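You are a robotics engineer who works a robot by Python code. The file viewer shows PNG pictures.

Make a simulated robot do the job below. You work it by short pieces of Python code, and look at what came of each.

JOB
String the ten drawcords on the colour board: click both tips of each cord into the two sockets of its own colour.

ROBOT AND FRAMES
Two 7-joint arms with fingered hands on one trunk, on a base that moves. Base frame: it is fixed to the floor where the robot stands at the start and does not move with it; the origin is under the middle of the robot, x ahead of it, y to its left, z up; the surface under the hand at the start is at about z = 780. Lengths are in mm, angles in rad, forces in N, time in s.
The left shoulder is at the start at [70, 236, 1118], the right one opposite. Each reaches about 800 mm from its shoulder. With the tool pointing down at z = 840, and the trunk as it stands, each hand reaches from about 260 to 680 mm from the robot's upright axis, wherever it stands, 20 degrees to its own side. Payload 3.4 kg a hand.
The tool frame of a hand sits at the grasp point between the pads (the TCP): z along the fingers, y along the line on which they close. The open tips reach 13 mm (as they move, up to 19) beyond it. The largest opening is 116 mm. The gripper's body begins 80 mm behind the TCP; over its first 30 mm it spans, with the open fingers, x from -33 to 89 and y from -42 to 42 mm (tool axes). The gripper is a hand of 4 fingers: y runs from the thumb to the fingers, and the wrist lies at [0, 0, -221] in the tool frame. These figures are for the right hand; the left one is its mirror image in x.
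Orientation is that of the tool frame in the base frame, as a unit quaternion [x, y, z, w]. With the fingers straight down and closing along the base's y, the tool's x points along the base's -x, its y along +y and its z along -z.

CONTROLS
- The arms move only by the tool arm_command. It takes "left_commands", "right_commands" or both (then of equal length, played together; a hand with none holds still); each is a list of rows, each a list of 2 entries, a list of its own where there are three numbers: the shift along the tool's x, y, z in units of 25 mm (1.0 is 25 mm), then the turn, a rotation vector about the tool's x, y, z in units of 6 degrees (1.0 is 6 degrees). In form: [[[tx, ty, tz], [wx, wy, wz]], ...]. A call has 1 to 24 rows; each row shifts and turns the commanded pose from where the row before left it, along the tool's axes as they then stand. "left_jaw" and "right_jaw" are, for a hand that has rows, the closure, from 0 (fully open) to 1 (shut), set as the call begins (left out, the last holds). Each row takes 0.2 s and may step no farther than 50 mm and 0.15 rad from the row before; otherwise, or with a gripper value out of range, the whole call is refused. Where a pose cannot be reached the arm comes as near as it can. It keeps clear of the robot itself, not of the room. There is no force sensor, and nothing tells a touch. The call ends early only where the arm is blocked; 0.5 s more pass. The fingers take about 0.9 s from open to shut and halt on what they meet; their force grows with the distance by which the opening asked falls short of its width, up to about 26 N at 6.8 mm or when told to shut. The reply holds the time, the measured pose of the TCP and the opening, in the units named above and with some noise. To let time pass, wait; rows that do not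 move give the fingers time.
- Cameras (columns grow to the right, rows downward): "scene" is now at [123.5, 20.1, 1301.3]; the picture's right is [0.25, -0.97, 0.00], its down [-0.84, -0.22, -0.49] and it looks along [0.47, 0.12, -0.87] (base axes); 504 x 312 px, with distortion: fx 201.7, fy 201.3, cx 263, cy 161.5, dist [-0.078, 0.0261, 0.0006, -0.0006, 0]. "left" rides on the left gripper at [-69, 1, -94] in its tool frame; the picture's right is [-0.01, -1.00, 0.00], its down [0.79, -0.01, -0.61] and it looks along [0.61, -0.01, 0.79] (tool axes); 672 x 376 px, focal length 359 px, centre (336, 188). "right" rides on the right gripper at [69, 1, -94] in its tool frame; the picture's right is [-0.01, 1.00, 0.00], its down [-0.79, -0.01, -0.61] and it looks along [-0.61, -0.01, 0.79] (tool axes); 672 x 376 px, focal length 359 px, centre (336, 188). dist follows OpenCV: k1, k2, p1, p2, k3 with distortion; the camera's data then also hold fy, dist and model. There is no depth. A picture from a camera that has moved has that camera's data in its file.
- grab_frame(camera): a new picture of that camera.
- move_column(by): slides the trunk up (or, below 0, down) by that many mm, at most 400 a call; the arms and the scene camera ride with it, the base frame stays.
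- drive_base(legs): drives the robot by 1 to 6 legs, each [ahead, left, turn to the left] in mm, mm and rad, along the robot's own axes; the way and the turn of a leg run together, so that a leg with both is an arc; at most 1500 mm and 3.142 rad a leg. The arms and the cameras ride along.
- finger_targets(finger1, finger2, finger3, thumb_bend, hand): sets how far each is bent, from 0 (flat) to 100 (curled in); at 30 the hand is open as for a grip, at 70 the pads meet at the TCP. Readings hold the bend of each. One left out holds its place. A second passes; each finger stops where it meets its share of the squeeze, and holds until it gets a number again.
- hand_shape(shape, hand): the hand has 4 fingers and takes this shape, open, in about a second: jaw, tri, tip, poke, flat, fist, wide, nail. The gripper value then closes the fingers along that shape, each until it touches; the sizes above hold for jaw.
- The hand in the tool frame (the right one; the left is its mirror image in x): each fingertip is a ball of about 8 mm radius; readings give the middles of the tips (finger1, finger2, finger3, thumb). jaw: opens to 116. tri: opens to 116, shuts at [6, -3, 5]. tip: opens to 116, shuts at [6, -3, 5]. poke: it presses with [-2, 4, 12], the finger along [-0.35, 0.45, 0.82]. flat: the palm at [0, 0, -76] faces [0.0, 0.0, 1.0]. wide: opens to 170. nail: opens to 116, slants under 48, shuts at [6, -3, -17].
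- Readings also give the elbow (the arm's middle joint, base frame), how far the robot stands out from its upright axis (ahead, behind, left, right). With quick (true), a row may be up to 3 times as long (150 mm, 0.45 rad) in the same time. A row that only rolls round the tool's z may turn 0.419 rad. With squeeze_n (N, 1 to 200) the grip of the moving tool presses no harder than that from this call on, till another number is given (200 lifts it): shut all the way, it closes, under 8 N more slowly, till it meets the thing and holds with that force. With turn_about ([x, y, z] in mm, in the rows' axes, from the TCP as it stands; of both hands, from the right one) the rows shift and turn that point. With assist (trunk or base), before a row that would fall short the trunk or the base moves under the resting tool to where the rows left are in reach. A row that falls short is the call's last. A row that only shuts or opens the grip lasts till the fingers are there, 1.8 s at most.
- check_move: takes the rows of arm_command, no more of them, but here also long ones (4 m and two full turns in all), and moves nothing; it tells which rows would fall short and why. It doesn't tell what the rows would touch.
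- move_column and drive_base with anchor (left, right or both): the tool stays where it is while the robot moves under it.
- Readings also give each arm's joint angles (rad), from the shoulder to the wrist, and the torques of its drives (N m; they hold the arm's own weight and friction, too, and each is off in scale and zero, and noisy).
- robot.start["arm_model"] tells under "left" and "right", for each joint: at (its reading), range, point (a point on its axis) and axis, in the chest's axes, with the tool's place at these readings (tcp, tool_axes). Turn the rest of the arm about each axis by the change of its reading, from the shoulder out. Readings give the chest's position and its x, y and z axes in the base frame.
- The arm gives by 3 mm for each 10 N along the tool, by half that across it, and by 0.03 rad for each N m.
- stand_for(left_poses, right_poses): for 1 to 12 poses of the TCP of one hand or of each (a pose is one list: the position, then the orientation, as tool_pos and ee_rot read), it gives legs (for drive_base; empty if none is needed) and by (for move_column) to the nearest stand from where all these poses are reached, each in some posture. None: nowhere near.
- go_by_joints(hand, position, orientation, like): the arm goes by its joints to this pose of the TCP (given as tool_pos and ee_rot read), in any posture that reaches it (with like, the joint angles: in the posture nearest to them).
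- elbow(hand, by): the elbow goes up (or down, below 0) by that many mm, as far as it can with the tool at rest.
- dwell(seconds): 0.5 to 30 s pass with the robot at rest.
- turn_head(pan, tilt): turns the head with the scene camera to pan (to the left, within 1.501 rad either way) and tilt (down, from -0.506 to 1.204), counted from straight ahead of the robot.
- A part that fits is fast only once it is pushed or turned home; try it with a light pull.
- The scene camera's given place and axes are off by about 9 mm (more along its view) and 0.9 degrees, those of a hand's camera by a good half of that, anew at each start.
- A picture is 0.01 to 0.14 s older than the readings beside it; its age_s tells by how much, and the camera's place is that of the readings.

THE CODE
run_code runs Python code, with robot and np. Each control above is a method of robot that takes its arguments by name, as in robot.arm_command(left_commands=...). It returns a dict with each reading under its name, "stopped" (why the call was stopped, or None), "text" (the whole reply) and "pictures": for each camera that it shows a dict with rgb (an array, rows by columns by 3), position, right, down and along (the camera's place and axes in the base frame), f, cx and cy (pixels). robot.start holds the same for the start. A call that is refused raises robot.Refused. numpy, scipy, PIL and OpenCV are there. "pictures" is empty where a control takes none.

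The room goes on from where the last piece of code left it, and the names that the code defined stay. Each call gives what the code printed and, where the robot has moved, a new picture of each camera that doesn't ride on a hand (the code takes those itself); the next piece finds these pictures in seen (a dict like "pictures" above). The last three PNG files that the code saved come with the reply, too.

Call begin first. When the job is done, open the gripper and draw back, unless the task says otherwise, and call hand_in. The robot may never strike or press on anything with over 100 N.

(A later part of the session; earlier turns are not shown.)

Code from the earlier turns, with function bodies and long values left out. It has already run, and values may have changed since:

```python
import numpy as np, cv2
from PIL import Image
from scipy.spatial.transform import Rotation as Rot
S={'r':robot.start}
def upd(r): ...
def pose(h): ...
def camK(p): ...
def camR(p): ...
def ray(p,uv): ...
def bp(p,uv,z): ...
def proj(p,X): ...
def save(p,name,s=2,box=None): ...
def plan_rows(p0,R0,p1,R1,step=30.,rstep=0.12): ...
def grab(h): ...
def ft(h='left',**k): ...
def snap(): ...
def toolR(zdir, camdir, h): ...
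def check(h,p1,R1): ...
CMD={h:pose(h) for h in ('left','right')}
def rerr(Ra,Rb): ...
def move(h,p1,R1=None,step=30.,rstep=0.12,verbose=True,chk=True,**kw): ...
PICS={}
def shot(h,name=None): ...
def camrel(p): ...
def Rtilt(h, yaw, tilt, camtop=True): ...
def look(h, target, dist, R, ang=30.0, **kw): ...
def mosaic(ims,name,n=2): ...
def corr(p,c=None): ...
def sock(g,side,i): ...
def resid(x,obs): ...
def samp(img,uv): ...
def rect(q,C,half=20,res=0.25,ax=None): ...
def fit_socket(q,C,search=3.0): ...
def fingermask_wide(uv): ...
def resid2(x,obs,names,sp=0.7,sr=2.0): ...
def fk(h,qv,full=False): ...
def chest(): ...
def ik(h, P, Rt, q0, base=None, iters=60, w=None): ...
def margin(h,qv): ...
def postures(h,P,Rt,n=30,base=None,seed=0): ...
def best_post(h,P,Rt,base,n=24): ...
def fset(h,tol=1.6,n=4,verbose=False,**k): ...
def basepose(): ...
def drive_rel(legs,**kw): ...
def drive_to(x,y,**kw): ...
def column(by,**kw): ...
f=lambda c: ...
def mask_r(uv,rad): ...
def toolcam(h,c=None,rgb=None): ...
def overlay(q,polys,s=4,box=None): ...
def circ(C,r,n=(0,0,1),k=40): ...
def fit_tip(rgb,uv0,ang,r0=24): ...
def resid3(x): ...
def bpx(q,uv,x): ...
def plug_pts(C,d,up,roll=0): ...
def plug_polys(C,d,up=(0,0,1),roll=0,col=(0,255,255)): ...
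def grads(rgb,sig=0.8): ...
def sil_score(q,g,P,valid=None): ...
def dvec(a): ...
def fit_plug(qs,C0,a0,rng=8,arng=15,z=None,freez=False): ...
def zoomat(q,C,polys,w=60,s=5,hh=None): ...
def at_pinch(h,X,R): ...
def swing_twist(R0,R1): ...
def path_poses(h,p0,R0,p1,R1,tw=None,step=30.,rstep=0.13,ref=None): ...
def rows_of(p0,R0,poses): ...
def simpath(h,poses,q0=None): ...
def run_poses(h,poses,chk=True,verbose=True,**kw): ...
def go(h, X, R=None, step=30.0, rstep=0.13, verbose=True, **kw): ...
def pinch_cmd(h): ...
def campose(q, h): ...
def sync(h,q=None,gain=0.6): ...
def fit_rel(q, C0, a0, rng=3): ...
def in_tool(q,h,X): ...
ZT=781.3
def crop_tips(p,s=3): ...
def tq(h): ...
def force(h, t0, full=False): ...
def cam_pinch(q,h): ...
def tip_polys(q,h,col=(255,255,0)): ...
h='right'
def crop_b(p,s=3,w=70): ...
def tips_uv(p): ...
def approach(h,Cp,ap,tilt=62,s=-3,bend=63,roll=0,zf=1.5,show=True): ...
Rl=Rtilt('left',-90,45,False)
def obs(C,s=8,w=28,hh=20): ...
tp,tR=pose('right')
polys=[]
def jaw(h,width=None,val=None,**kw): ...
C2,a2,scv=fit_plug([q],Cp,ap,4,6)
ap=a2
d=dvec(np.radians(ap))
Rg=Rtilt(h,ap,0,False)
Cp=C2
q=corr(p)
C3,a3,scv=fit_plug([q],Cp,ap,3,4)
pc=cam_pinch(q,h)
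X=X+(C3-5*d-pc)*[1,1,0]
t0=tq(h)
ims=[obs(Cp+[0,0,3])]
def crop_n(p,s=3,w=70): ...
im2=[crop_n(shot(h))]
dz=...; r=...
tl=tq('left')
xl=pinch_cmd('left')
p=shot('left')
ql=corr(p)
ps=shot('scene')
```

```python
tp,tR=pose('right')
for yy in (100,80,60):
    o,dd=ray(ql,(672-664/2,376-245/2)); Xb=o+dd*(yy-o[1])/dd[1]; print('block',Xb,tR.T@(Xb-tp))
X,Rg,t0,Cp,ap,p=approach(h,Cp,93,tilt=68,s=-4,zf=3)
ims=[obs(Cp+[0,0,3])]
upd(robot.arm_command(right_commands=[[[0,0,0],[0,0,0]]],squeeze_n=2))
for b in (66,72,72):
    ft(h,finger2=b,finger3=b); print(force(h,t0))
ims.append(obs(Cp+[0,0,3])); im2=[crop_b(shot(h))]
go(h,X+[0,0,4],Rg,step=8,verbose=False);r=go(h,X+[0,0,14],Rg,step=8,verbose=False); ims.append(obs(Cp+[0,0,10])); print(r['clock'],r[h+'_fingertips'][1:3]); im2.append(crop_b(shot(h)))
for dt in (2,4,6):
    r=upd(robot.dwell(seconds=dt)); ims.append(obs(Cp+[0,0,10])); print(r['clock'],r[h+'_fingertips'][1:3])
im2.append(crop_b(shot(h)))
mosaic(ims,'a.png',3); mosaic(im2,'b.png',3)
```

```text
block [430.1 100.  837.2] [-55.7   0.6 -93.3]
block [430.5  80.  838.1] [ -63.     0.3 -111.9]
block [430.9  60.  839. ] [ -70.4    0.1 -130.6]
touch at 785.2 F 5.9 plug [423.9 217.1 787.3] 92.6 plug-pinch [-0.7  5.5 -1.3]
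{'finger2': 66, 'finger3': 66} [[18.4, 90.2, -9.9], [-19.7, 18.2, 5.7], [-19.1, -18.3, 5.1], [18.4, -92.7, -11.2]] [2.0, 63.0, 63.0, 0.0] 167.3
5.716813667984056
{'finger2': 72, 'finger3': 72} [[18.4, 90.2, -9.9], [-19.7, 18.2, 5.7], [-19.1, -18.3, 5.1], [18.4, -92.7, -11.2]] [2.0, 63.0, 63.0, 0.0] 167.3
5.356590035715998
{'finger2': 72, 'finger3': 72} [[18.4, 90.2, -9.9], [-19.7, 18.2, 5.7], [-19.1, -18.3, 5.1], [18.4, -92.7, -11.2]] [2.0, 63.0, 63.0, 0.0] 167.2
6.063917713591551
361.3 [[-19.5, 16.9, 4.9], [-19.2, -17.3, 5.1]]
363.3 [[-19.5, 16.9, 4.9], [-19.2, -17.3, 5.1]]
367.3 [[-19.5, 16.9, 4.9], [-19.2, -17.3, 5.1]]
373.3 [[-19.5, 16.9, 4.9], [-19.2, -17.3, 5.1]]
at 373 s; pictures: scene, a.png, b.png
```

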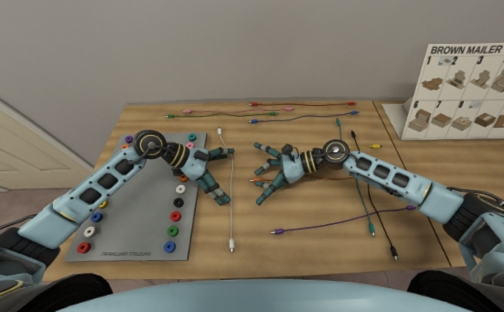

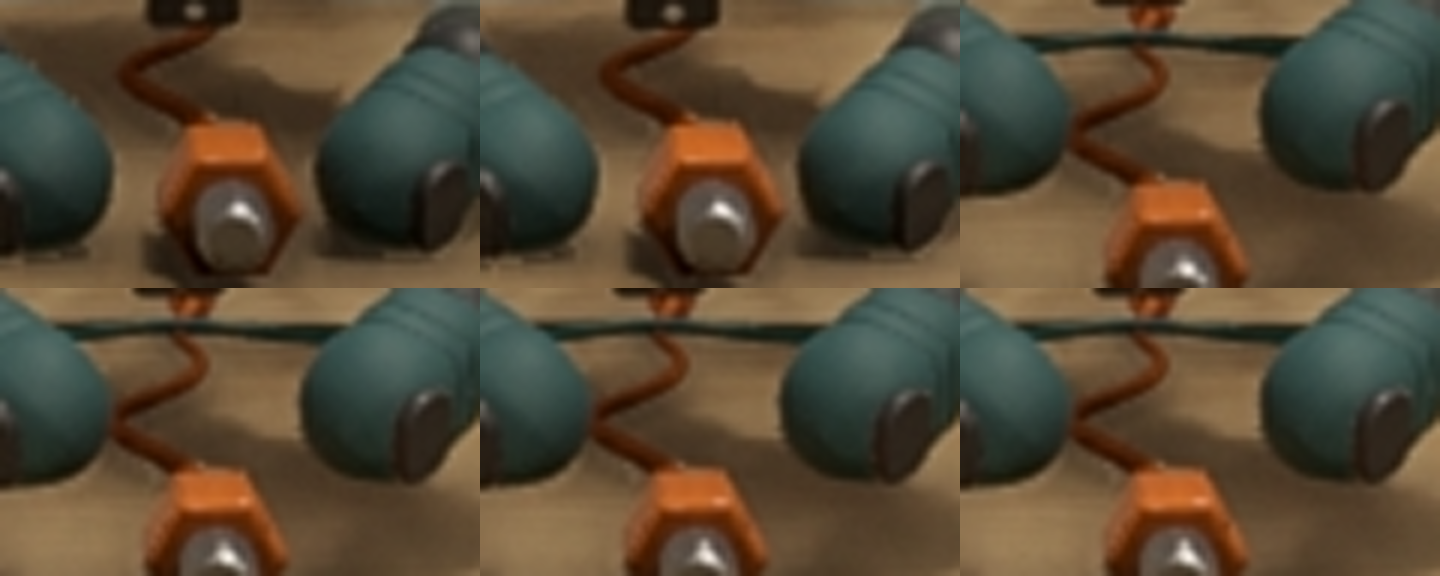

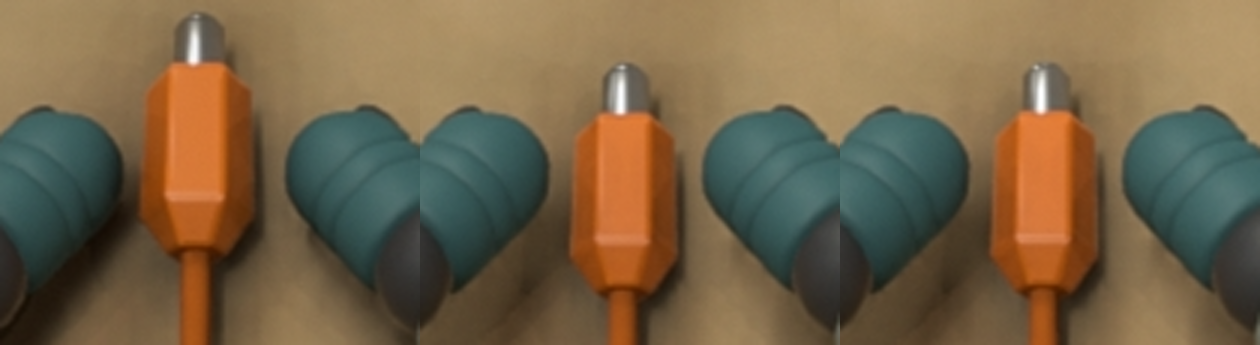

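```python
upd(robot.arm_command(right_commands=[[[0,0,0],[0,0,0]]],squeeze_n=200))
X,Rg,t0,Cp,ap,p=approach(h,Cp,93,tilt=68,s=-2,roll=5,zf=1.5)
d=dvec(np.radians(ap)); n=np.array([-d[1],d[0],0])
ims=[obs(Cp+[0,0,3])]
for b in (67,69):
    ft(h,finger2=b,finger3=b); print(force(h,t0))
ims.append(obs(Cp+[0,0,3])); im2=[crop_b(shot(h))]
upd(robot.dwell(seconds=2)); ims.append(obs(Cp+[0,0,3])); im2.append(crop_b(shot(h)))
for k in (4,8,12):
    r=go(h,X+n*k,Rg,step=1,verbose=False); ims.append(obs(Cp+n*k+[0,0,3])); print(r['clock'],r[h+'_fingertips'][1:3],force(h,t0))
im2.append(crop_b(shot(h)))
mosaic(ims,'a.png',3); mosaic(im2,'b.png',3)
```

```text
touch at 787.6 F 3.2 plug [424.4 217.2 787.3] 92.9 plug-pinch [-0.3  0.7 -3. ]
{'finger2': 67, 'finger3': 67} [[18.4, 90.2, -9.9], [-18.9, 11.8, 5.2], [-19.3, -13.1, 5.2], [18.9, -90.8, -10.0]] [2.0, 67.0, 67.0, 4.0] 165.9
2.5990171317931297
{'finger2': 69, 'finger3': 69} [[18.4, 90.2, -9.9], [-19.4, 11.6, 7.6], [-18.7, -13.2, 5.8], [18.9, -90.8, -10.0]] [2.0, 67.0, 66.0, 4.0] 165.9
4.8691155702768025
387.4 [[-19.4, 11.6, 7.6], [-18.6, -13.4, 5.8]] 4.858034043656801
388.5 [[-18.9, 9.9, 6.8], [-18.6, -13.4, 5.8]] 5.937599792701734
389.7 [[-18.9, 9.9, 6.8], [-18.6, -13.4, 5.8]] 5.710338218060425
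at 390 s; pictures: scene, a.png, b.png
```

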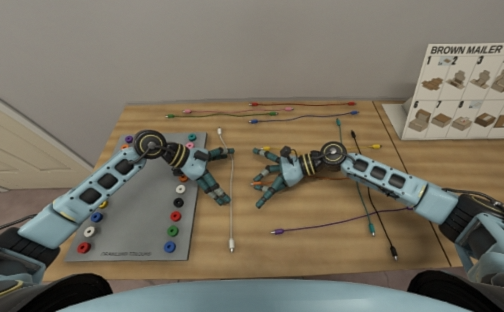

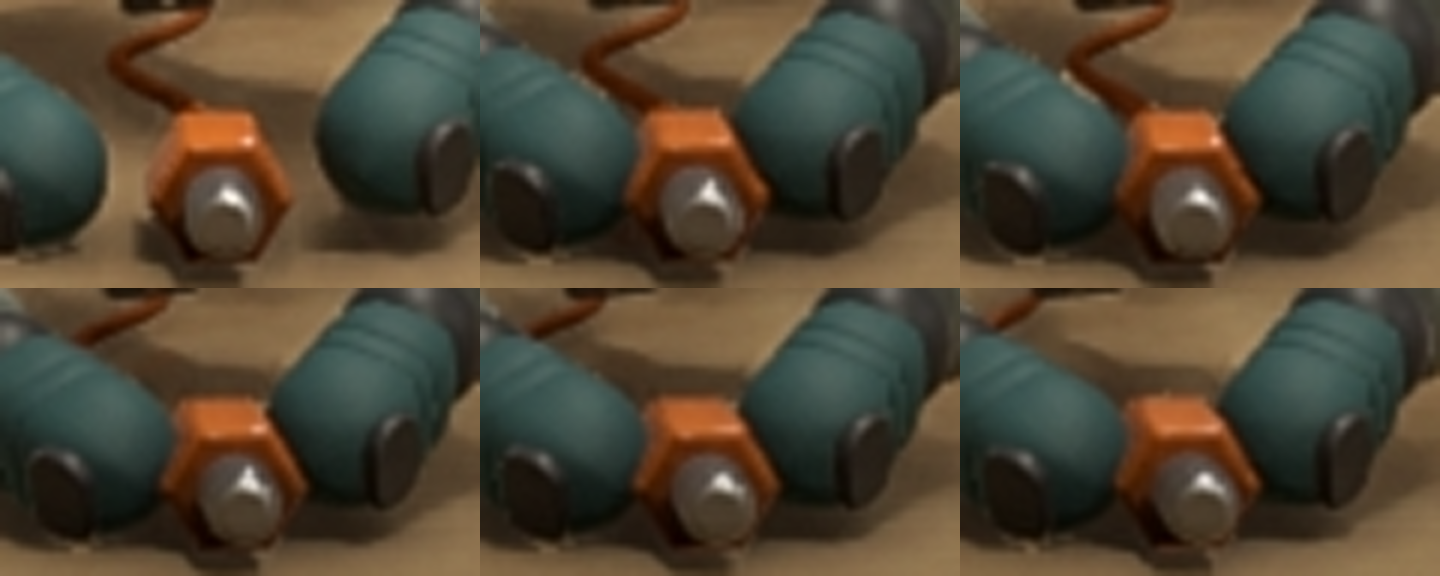

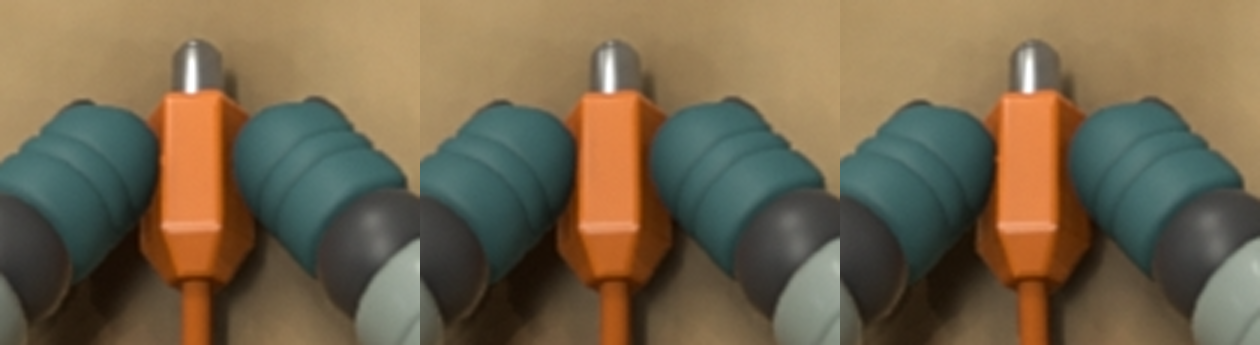

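```python
fset(h,finger2=61,finger3=61)
Cp=Cp+n*11
X,Rg,t0,Cp,ap,p=approach(h,Cp,93,tilt=68,s=-3,roll=0,zf=1.5)
ft(h,finger2=66,finger3=66)
X[2]-=2.5; go(h,X,Rg,verbose=False); print('press',force(h,t0))
ft(h,finger2=68,finger3=68); ft(h,finger2=68,finger3=68); print(force(h,t0))
ims=[obs(Cp+[0,0,3])]; im2=[crop_b(shot(h))]
r=go(h,X+[0,0,16],Rg,step=8,verbose=False); ims.append(obs(Cp+[0,0,10])); print(r['clock'],r[h+'_fingertips'][1:3]); im2.append(crop_b(shot(h)))
for dt in (2,3,5,8):
    r=upd(robot.dwell(seconds=dt)); ims.append(obs(Cp+[0,0,10])); print(r['clock'],r[h+'_fingertips'][1:3]); im2.append(crop_b(shot(h)))
mosaic(ims,'a.png',3); mosaic(im2,'b.png',3)
```

```text
touch at 785.2 F 7.3 plug [410.  215.5 787.3] 93.8 plug-pinch [ 0.   2.  -0.7]
{'finger2': 66, 'finger3': 66} [[18.4, 90.2, -9.9], [-18.8, 16.3, 2.8], [-18.8, -14.4, 4.3], [18.9, -90.8, -10.0]] [2.0, 65.0, 66.0, 4.0] 165.9
press 14.310548736937546
{'finger2': 68, 'finger3': 68} [[18.4, 90.2, -9.9], [-17.5, 12.8, 6.0], [-18.9, -12.9, 6.0], [18.9, -90.8, -10.0]] [2.0, 67.0, 66.0, 4.0] 165.9
{'finger2': 68, 'finger3': 68} [[18.4, 90.2, -9.9], [-17.5, 12.8, 6.0], [-19.0, -12.9, 5.7], [18.9, -90.8, -10.0]] [2.0, 67.0, 67.0, 4.0] 165.9
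14.2504718360703
405.9 [[-19.6, 12.2, 5.3], [-19.7, -11.9, 5.0]]
407.9 [[-19.6, 12.2, 5.3], [-19.7, -11.9, 5.0]]
410.9 [[-19.6, 12.2, 5.3], [-19.7, -11.9, 5.0]]
415.9 [[-19.6, 12.2, 5.3], [-19.7, -11.9, 5.0]]
423.9 [[-19.6, 12.2, 5.3], [-19.7, -11.9, 5.0]]
at 424 s; pictures: scene, a.png, b.png
```

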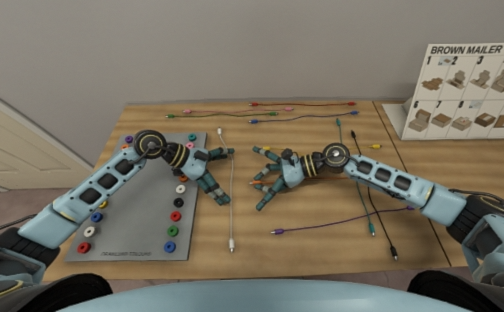

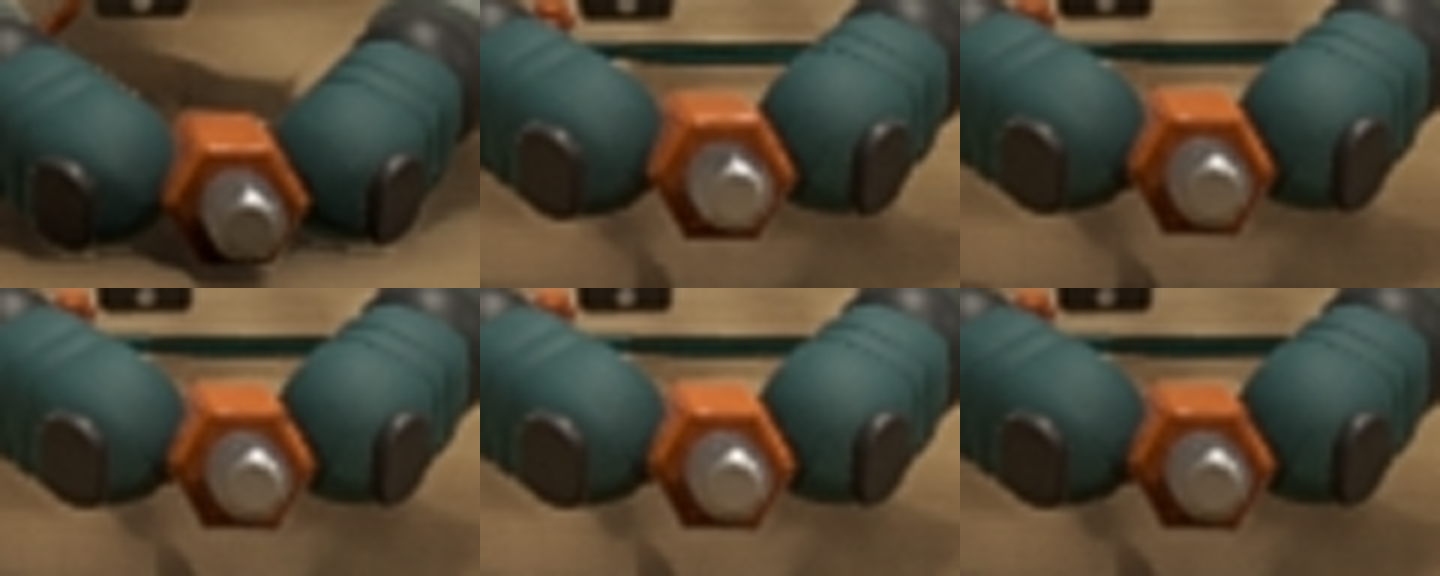

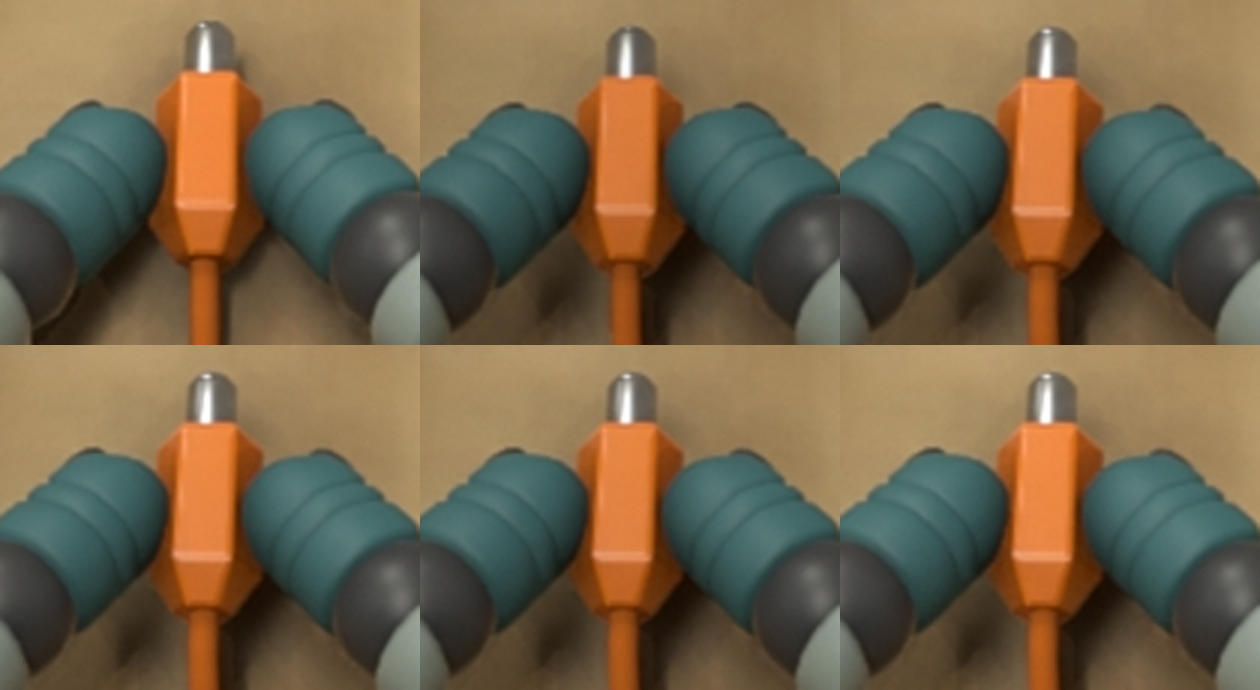

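```python
PICS['o_hold0']=shot(h)
go('left',[425,330,900],step=25,verbose=False)
go('left',[430,600,960],Rtilt('left',-90,60),step=30)
ims=[]
Xh=pinch_cmd(h)
go(h,[415,280,815],step=8); ims.append(crop_b(shot(h))); s1=shot('scene')['rgb']
go(h,[420,350,850],step=8); ims.append(crop_b(shot(h))); s2=shot('scene')['rgb']
mosaic(ims,'a.png',3); mosaic([cv2.resize(s[90:290,150:450],None,fx=2.2,fy=2.2,interpolation=cv2.INTER_CUBIC) for s in (s1,s2)],'b.png')
```

```text
left pinch at [430.9 601.6 959.5] err [ 0.8  1.6 -0.5] rot [-4.8 -7.  -0.8] q [-0.44, 1.93, -0.05, 1.35, -0.1, 1.57, 2.68]
right pinch at [415.4 280.6 816.8] err [0.4 0.5 1.8] rot [ 2.6 -3.4  2.5] q [0.79, 0.64, -1.28, 1.78, -1.2, 0.62, -2.72]
right pinch at [421.5 350.  850.8] err [ 1.5 -0.1  0.8] rot [ 2.2 -1.4  2.2] q [0.96, 0.46, -1.38, 1.72, -1.31, 0.55, -2.47]
at 437 s; pictures: scene, a.png, b.png
```

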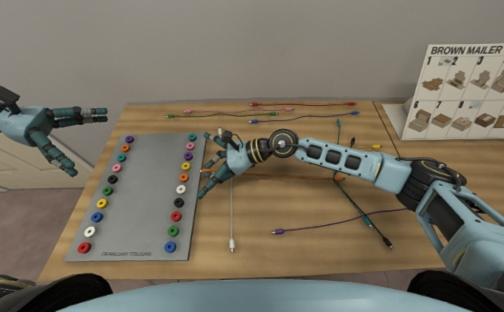

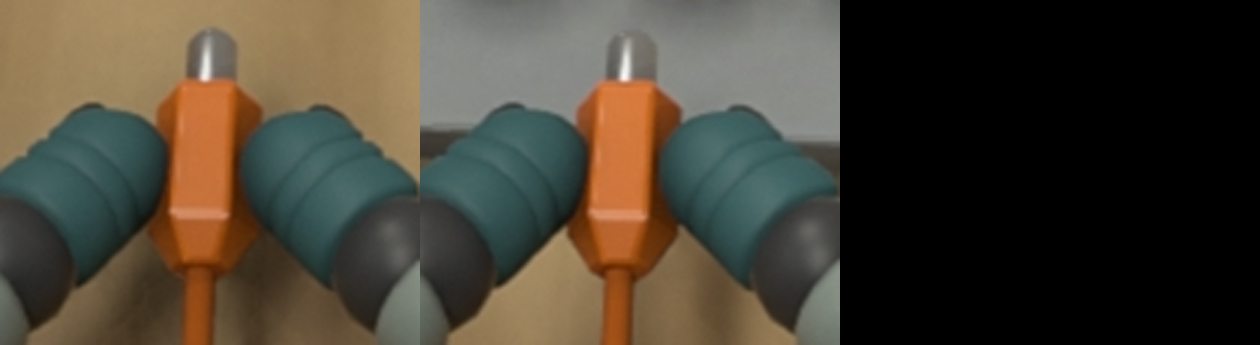

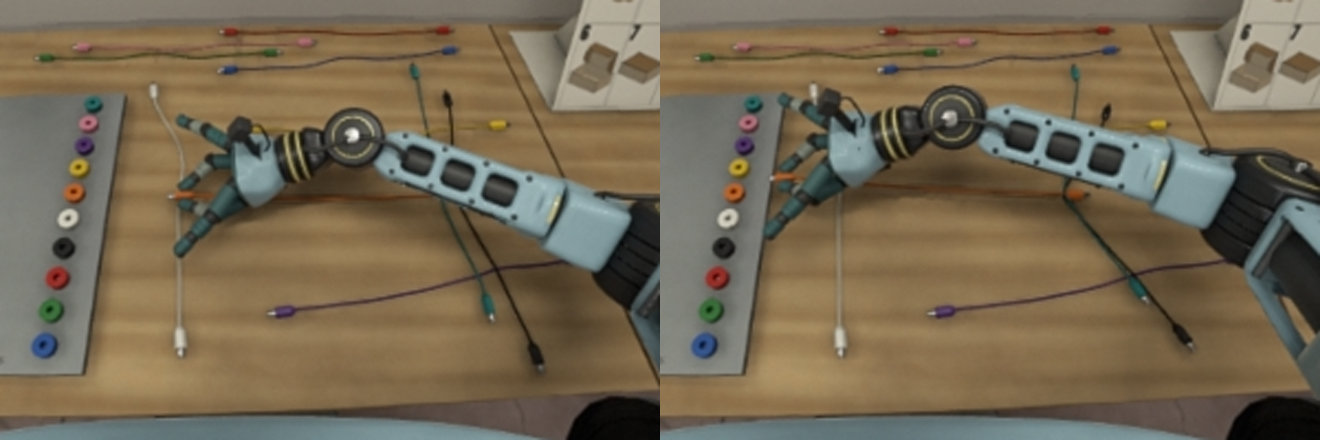

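```python
ims=[];ss=[]
def scene_crop(box=(150,60,450,290),s=2.2):
    a=shot('scene')['rgb']; return cv2.resize(a[box[1]:box[3],box[0]:box[2]],None,fx=s,fy=s,interpolation=cv2.INTER_CUBIC)
for X,tl in (([430,290,960],80),([440,200,1080],95),([450,130,1150],105)):
    go(h,X,Rtilt(h,85,tl),step=15); ims.append(crop_b(shot(h))); ss.append(scene_crop())
mosaic(ims,'a.png',3); mosaic(ss,'b.png')
```

```text
right pinch at [431.4 290.  960.3] err [1.4 0.  0.3] rot [ 1.1 -0.8 -2. ] q [0.92, 0.74, -1.19, 2.04, -1.22, 0.43, -2.39]
right pinch at [ 441.7  201.3 1080.5] err [1.7 1.3 0.5] rot [-0.2 -1.3  2. ] q [0.68, 0.91, -0.69, 2.12, -0.72, 0.61, -2.69]
right pinch at [ 451.7  130.9 1150.4] err [1.7 0.8 0.4] rot [ 2.3  2.3 -0.2] q [0.52, 0.92, -0.34, 2.07, -0.52, 0.78, -2.72]
at 444 s; pictures: scene, a.png, b.png
```

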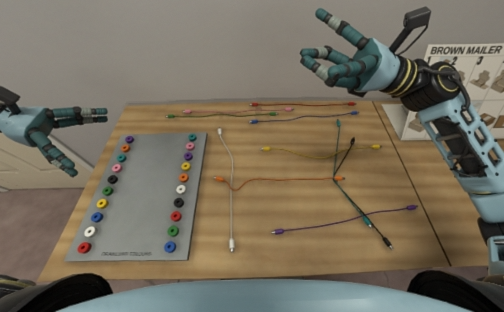

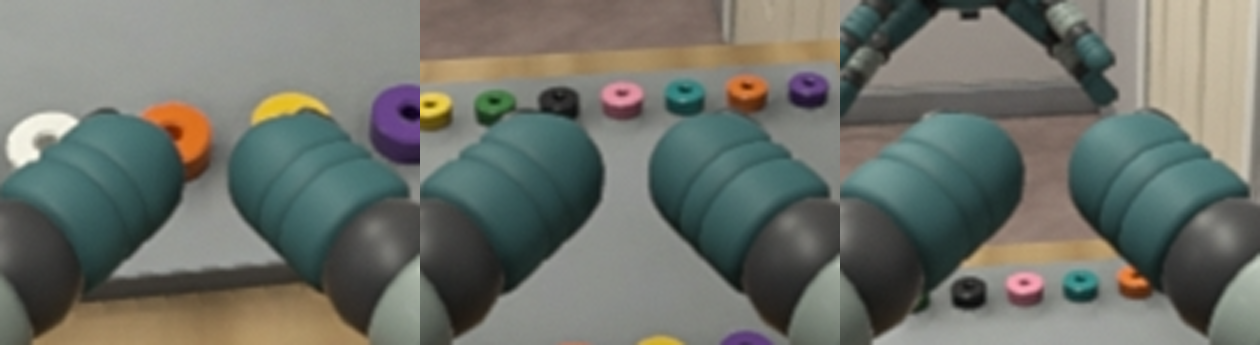

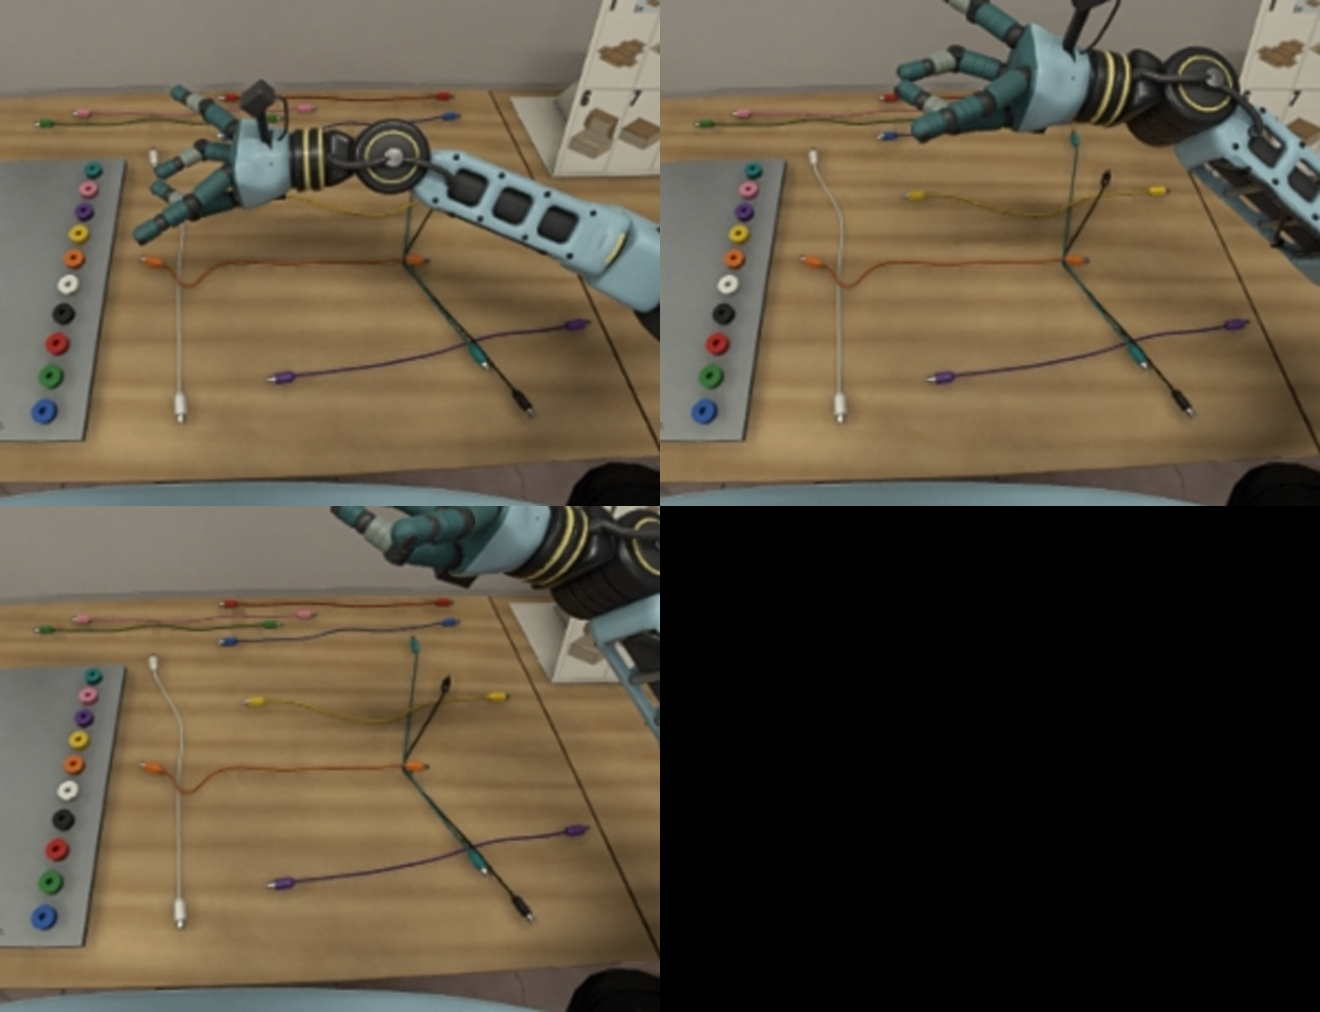

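```python
fset(h,finger2=61,finger3=61)
ps=shot('scene'); print('purple',bp(ps,(279,231),787),'orange',bp(ps,(220,179),787))
go(h,[330,130,950],Rtilt(h,95,60))
drive_to(-90,200)
go(h,[272,140,850],Rtilt(h,100,62))
p=shot(h); q=corr(p); sync(h,q,0.8)
Cp,ap,scv=fit_plug([q],np.array([272,165,787.]),100,14,15); print(Cp,ap,scv)
Image.fromarray(overlay(q,plug_polys(Cp,dvec(np.radians(ap))),1.5)).save('a.png')
```

```text
purple [271.  162.2 787. ] orange [418.7 327.  787. ]
right pinch at [327.7 129.8 953. ] err [-2.2 -0.3  3. ] rot [ 4.   5.2 -2.7] q [0.48, 1.3, -0.6, 2.42, -1.04, 0.91, -2.47]
base [-91.2, 199.6, 0.002] cmd-meas [array([-3. , -1.8,  0.7]), array([-0. ,  0.7, -2.3])]
right pinch at [269.5 140.9 853. ] err [-2.4  0.8  3.1] rot [ 6.2  3.8 -4.1] q [0.46, 0.98, -0.77, 2.03, -1.16, 1.05, -2.77]
[272.9 159.4 787.3] 99.74314584903186 3.6425407815179307
at 450 s; pictures: scene, a.png
```

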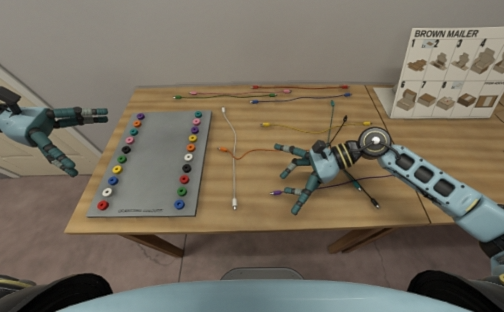

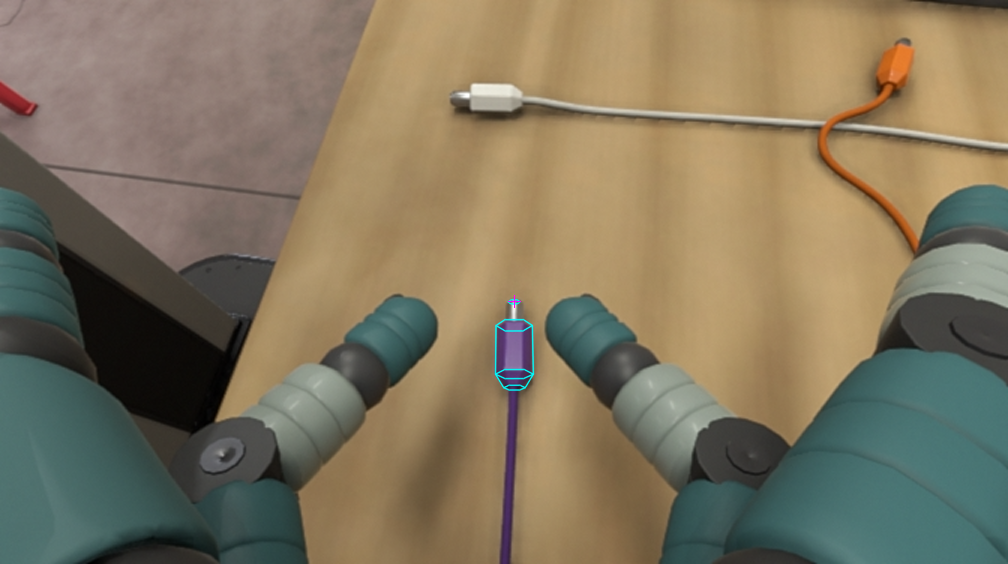

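```python
def track(ref,img,box,m=14):
    x0,y0,x1,y1=box; T=cv2.resize(ref[y0:y1,x0:x1],None,fx=4,fy=4,interpolation=cv2.INTER_CUBIC)
    I=cv2.resize(img[y0-m:y1+m,x0-m:x1+m],None,fx=4,fy=4,interpolation=cv2.INTER_CUBIC)
    r=cv2.matchTemplate(I,T,cv2.TM_CCOEFF_NORMED); _,mx,_,loc=cv2.minMaxLoc(r)
    return np.array(loc)/4-m,mx
def holdtest(bend,T=8,press=8,sq=None,lift=14):
    global Cp,ap
    X,Rg,t0,Cp,ap,p=approach(h,Cp,ap,tilt=68,s=-3,zf=1.5)
    ft(h,finger2=66,finger3=66)
    X[2]-=max(0,(press-force(h,t0)))/3; go(h,X,Rg,verbose=False)
    upd(robot.finger_targets(hand=h,finger2=67,finger3=67))
    r=upd(robot.finger_targets(hand=h,finger2=bend,finger3=bend)); F=force(h,t0)
    p0=shot(h); q=corr(p0); C,a,_=fit_plug([q],Cp,ap,1,2); d=dvec(np.radians(a))
    uf=proj(q,C+9.5*d+[0,0,5])[0].astype(int); ur=proj(q,C-11*d+[0,0,5])[0].astype(int)
    bf=(uf[0]-9,uf[1]-10,uf[0]+9,uf[1]+8); br=(ur[0]-9,ur[1]-10,ur[0]+9,ur[1]+12)
    kw={} if sq is None else dict(squeeze_n=sq)
    r=go(h,X+[0,0,lift],Rg,step=20,verbose=False,**kw); c0=r['clock']; ims=[crop_b(p0,2)]; out=[]; k=0
    while S['r']['clock']-c0<T:
        p=shot(h); a1,m1=track(p0['rgb'],p['rgb'],bf); a2,m2=track(p0['rgb'],p['rgb'],br)
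        T_=p['tips']; out.append((round(S['r']['clock']-c0,1),a1[1],a2[1],round(T_[1,1]-T_[2,1],1)))
        if k%3==0: ims.append(crop_b(p,2))
        k+=1; go(h,X+[0,0,lift+(4 if k%2 else 0)],Rg,step=1.4,verbose=False,chk=False)
    print('bend',bend,'sq',sq,'F',round(F,1),[tuple(float(v) for v in o) for o in out])
    go(h,X+[0,0,6],Rg,step=20,verbose=False,squeeze_n=200); fset(h,finger2=62,finger3=62)
    return (ims+[ims[-1]]*5)[:5]
ims=holdtest(68)+holdtest(69)+holdtest(70.5)
mosaic(ims,'a.png',5)
```

```text
touch at 787.6 F 1.7 plug [272.5 159.  787.3] 99.0 plug-pinch [-0.3  3.  -1.4]
{'finger2': 66, 'finger3': 66} [[18.4, 90.2, -9.9], [-19.2, 17.2, 4.3], [-19.1, -17.3, 4.0], [18.9, -90.8, -10.0]] [2.0, 63.0, 63.0, 4.0] 165.9
bend 68 sq None F 8.4 [(0.0, 0.75, 0.5, 25.6), (1.1, 1.75, 1.25, 24.6), (2.2, 1.75, 1.25, 24.6), (3.1, 1.75, 1.25, 24.6), (4.1, 1.75, 1.25, 24.6), (5.0, 1.75, 1.25, 24.6), (5.9, 1.75, 1.25, 24.6), (6.8, 1.75, 1.5, 24.6), (7.7, 1.75, 1.5, 24.6)]
touch at 786.8 F 3.1 plug [273.2 161.4 787.3] 94.6 plug-pinch [-0.2  2.5 -0.8]
{'finger2': 66, 'finger3': 66} [[18.4, 90.2, -9.9], [-17.9, 15.9, 4.4], [-19.0, -13.1, 3.1], [18.9, -90.8, -10.0]] [2.0, 65.0, 67.0, 4.0] 165.9
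bend 69 sq None F 8.1 [(0.0, 1.25, 1.0, 26.6), (1.1, 2.25, 1.5, 24.6), (2.1, 2.25, 1.75, 24.6), (3.1, 2.25, 1.75, 24.6), (4.1, 2.25, 1.75, 24.6), (5.0, 2.25, 1.75, 24.6), (6.0, 2.5, 1.75, 24.6), (6.8, 2.25, 1.75, 24.6), (7.7, 2.5, 1.75, 24.6)]
touch at 786.0 F 4.2 plug [273.9 162.4 787.3] 100.5 plug-pinch [-0.4  2.5 -0.1]
{'finger2': 66, 'finger3': 66} [[18.4, 90.2, -9.9], [-19.6, 12.6, 2.6], [-19.6, -16.5, 3.1], [18.9, -90.8, -10.0]] [2.0, 67.0, 65.0, 4.0] 165.9
bend 70.5 sq None F 9.0 [(0.0, -1.25, -2.75, 25.1), (1.0, -2.0, -3.25, 24.7), (2.0, -2.0, -3.25, 24.7), (2.9, -2.0, -3.25, 24.7), (3.7, -1.75, -3.25, 24.7), (4.6, -1.75, -3.25, 24.7), (5.5, -1.75, -3.25, 24.7), (6.4, -1.75, -3.25, 24.7), (7.4, -1.75, -3.25, 24.7)]
at 523 s; pictures: scene, a.png
```

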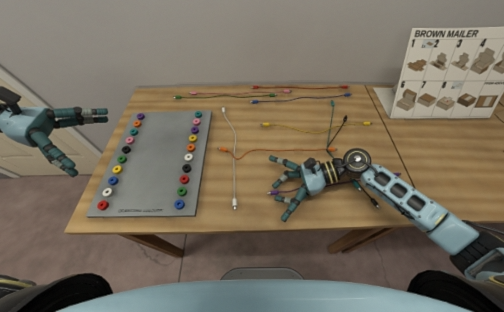

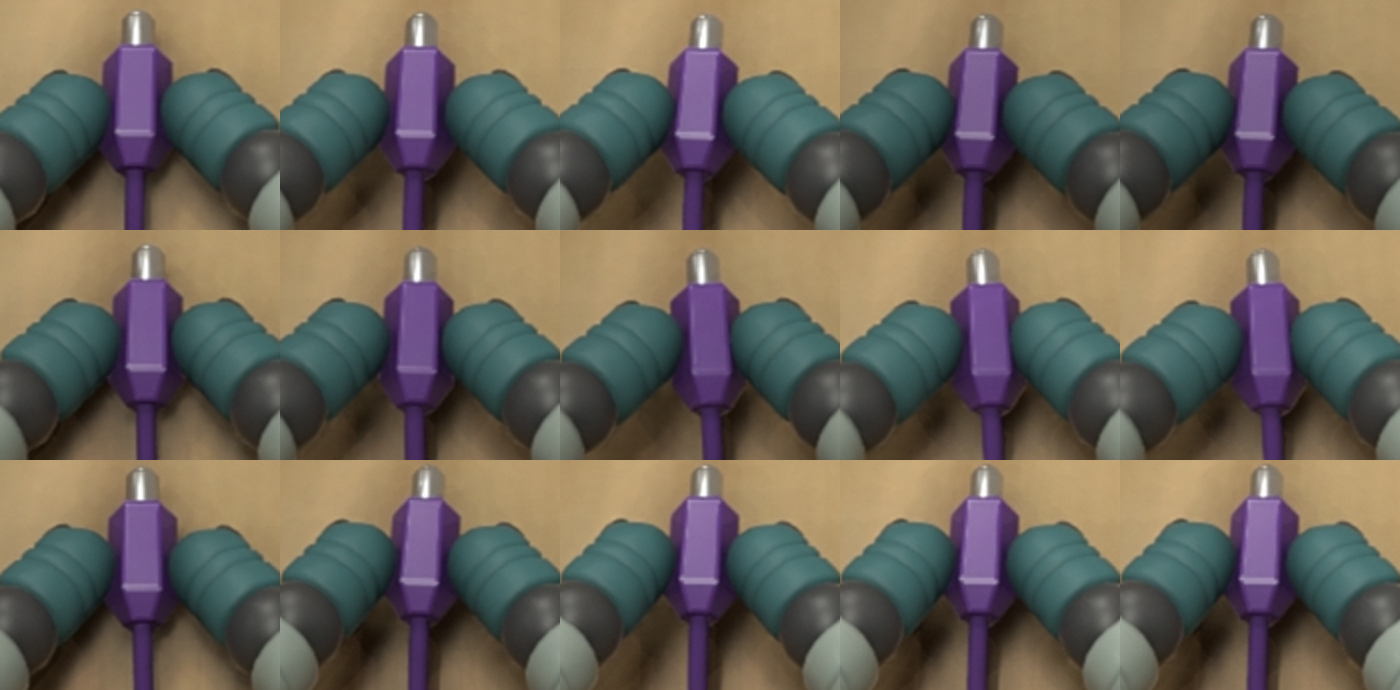

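```python
q=corr(PICS['c3']); print('table far edge',bp(q,(400,25),781),bp(q,(640,120),781),'wall foot',bp(q,(430,20),781))
go(h,[330,120,930],Rtilt(h,90,50))
drive_to(10,50)
ims=[]
for nm,t,dist,yw,tl in [('v0',(480,-60,785),300,10,37),('v1',(680,20,785),300,10,45)]:
    look(h,t,dist,Rtilt(h,yw,tl),ang=28); p=shot(h,nm); ims.append(cv2.resize(p['rgb'],None,fx=2,fy=2,interpolation=cv2.INTER_CUBIC))
mosaic(ims,'a.png',1)
```

```text
table far edge [775.1 155.4 781. ] [792.1 -39.6 781. ] wall foot [791.3 136.5 781. ]
right pinch at [329.6 118.9 929.5] err [-0.4 -1.  -0.5] rot [-1.   0.1  3.2] q [0.74, 0.93, -0.7, 2.04, -1.36, 1.23, -2.3]
base [7.5, 56.6, -0.002] cmd-meas [array([-5.1,  1.5,  0.3]), array([-3.4,  3. , -0.2])]
right at [438.9 -71.1 964.8] err [ 3.8 -4.2  0.1] rot(mrad) [ 1.7 -0.1  9.8]
right at [616.4   5.9 957. ] err [ 5.5 -2.9  0.4] rot(mrad) [-0.9  2.7  5. ]
at 531 s; pictures: scene, a.png
```

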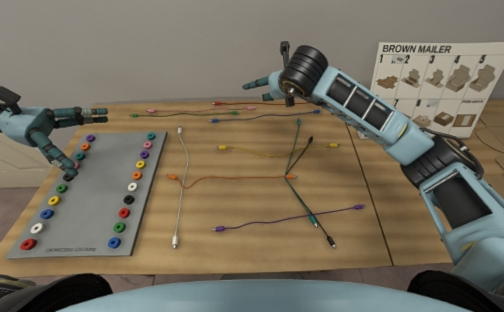

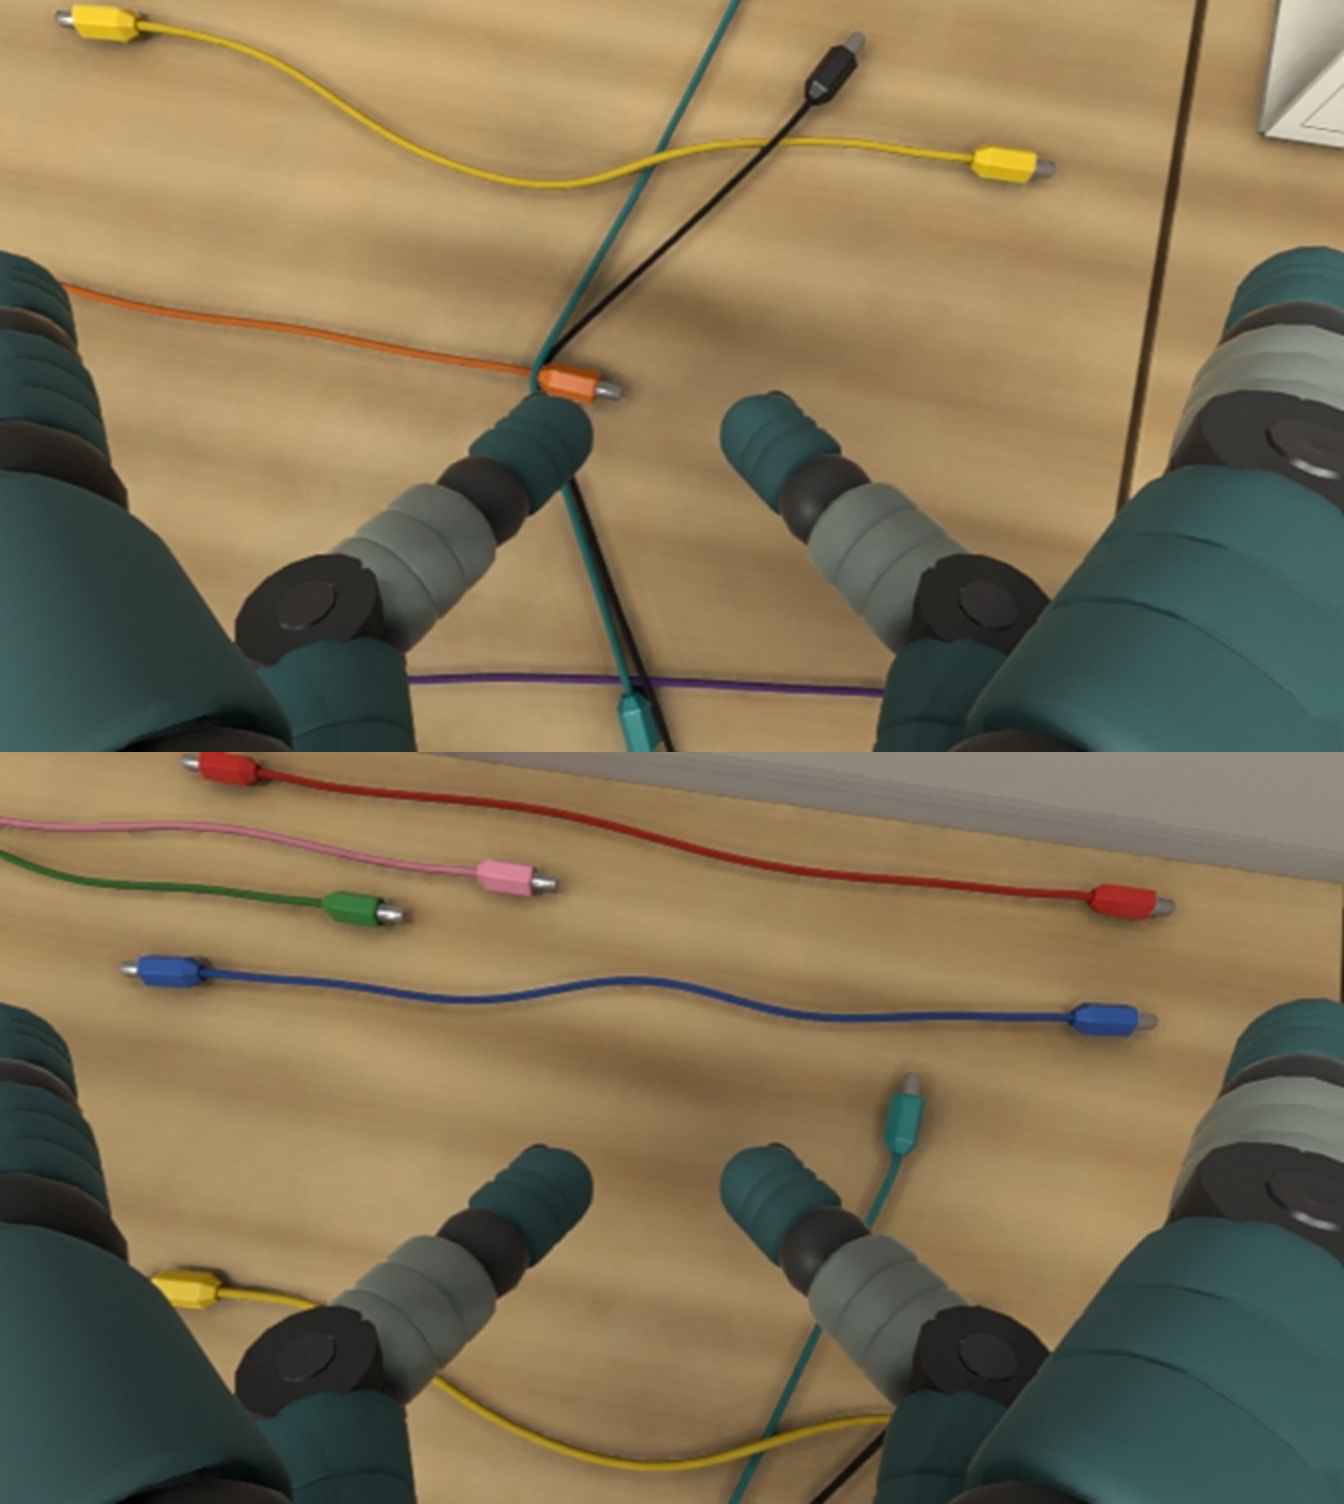

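```python
TILT=68
def pick(h,Cp,ap,s=-3,bend=71,press=8,lift=15,tilt=None):
    tilt=tilt or TILT
    X,Rg,t0,Cp,ap,p=approach(h,Cp,ap,tilt=tilt,s=s,zf=1.5)
    upd(robot.finger_targets(hand=h,finger2=66,finger3=66))
    X[2]-=max(0,(press-force(h,t0)))/3; go(h,X,Rg,verbose=False)
    upd(robot.finger_targets(hand=h,finger2=67,finger3=67))
    upd(robot.finger_targets(hand=h,finger2=bend,finger3=bend)); F=force(h,t0)
    p0=shot(h); go(h,X+[0,0,lift],Rg,step=20,verbose=False); p1=shot(h)
    T=p1['tips']; print('press',round(F,1),'gap',round(T[1,1]-T[2,1],1),T[1:3].tolist())
    HELD[h]=dict(p0=p0,p1=p1,C=Cp,a=ap,R=Rg)
    return p0,p1
HELD={}
def gap(h):
    T=S['r'][h+'_fingertips']; return T[1][1]-T[2][1]
def prelook(h,C0,a0,rng=12,arng=15,z=845,tilt=60,back=15):
    d=dvec(np.radians(a0)); X=np.array(C0,float)-back*d; X[2]=z
    go(h,X,Rtilt(h,a0,tilt)); p=shot(h); q=corr(p); sync(h,q,0.8)
    C,a,scv=fit_plug([q],np.r_[C0[:2],ZT+6],a0,rng,arng); print('plug',C,round(a,1),round(scv,2))
    return C,a,overlay(q,plug_polys(C,dvec(np.radians(a))),1)
def put(h,X,yaw,tilt=None):
    R=Rtilt(h,yaw,tilt or TILT)
    go(h,[X[0],X[1],806],R,step=20,verbose=False); go(h,[X[0],X[1],792],R,step=7,verbose=False)
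    fset(h,finger2=61,finger3=61,n=2)
    go(h,[X[0],X[1],830],R,step=20,verbose=False)
q=corr(PICS['v0']); Cb,ab,scv=fit_plug([q],bp(q,(417,36),787),-28,6,15); print(Cb,ab)
go('right',[420,-260,1020],Rtilt('right',20,40))
h='left'
fset(h,finger1=2,thumb_bend=2,finger2=61,finger3=61)
go(h,[480,150,950],Rtilt(h,-50,55))
Cb,ab,im=prelook(h,Cb,ab,6,10)
Image.fromarray(im).save('a.png')
```

```text
[ 573.8 -114.8  787.3] -27.363214865502414
right pinch at [ 424.2 -263.6 1016.9] err [ 4.  -3.5 -3. ] rot [ 2.4 -7.3  6.7] q [0.9, 1.97, -0.68, 2.39, -1.36, 0.87, -1.35]
left pinch at [485.1 145.7 953.1] err [ 5.1 -4.3  3.1] rot [-0.8 -2.5  4.6] q [-0.68, 2.22, 0.53, 2.3, 0.87, -0.18, 2.58]
CHECK: left hand would fall short: row 4, 5, 6, 7, 8, 9, 10 (row 4: joint 1, 7 at its end (1 is at the shoulder); short by 31.0 mm and 0.052 rad; another posture of the arm reaches the last pose; with assist the robot looks for a place from which the rows are in reach)
Traceback (most recent call last):
  File "code49", line 32, in <module>
    Cb,ab,im=prelook(h,Cb,ab,6,10)
             ~~~~~~~^^^^^^^^^^^^^^
  File "code49", line 19, in prelook
    go(h,X,Rtilt(h,a0,tilt)); p=shot(h); q=corr(p); sync(h,q,0.8)
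    ~~^^^^^^^^^^^^^^^^^^^^^^
  File "code25", line 51, in go
    return run_poses(h,poses,verbose=verbose,**kw)
  File "code25", line 34, in run_poses
    if 'every row is in reach' not in c['text']: print('CHECK:',c['text'].split('\n')[0]); raise RuntimeError('unreachable')
                                                                                           ^^^^^^^^^^^^^^^^^^^^^^^^^^^^^^^^^
RuntimeError: unreachable
at 542 s; pictures: scene
```

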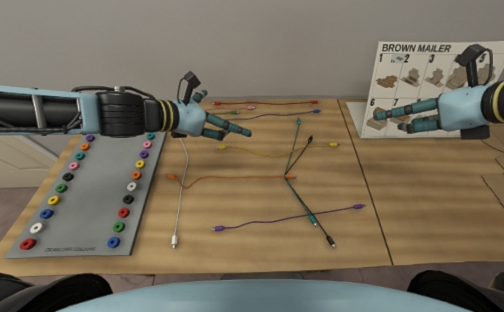

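```python
QNAT=np.array([1.1,0.6,-1.3,1.9,-1.5,0.9,-1.6])
def reposture(h,X,R,q7=None):
    P=at_pinch(h,X,R); best=None
    for s7 in ([q7] if q7 is not None else (-2,-0.5,1.,2.3)):
        q0=QNAT.copy(); q0[6]=s7; qv,ok=ik(h,P,R,q0)
        if ok:
            c=np.linalg.norm((qv-q0)[:6])
            if best is None or c<best[0]: best=(c,qv)
    qv=best[1]; print('like',np.round(qv,2).tolist())
    r=upd(robot.go_by_joints(hand=h,position=list(map(float,P)),orientation=list(map(float,Rot.from_matrix(R).as_quat())),like=list(map(float,qv))))
    CMD[h]=(P,R); print(r[h+'_joint angles'],pose(h)[0]-P,r[h+'_elbow'])
go(h,[480,200,1060],Rtilt(h,-50,55))
reposture(h,[500,100,1060],Rtilt(h,-40,55))
Cb,ab,im=prelook(h,Cb,ab,6,10)
Image.fromarray(im).save('a.png')
```

```text
left pinch at [ 485.3  198.  1060.8] err [ 5.2 -2.   0.9] rot [-4.3 -3.8  1. ] q [-0.51, 1.89, 0.74, 2.24, 1.94, -0.59, 1.53]
like [1.45, 0.88, -1.14, 2.23, -2.01, 1.11, -0.87]
[1.433, 0.887, -1.124, 2.229, -2.011, 1.117, -0.883] [ 0.9  0.4 -0.8] [274.2, 486.1, 1109.4]
left pinch at [ 561.1 -107.8  844.7] err [ 0.6 -0.  -0.4] rot [ 4.4  2.7 -5.3] q [1.38, 0.03, -1.82, 1.5, -2.86, 0.98, -0.03]
plug [ 573.7 -115.2  787.3] -26.9 3.27
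at 551 s; pictures: scene, a.png
```

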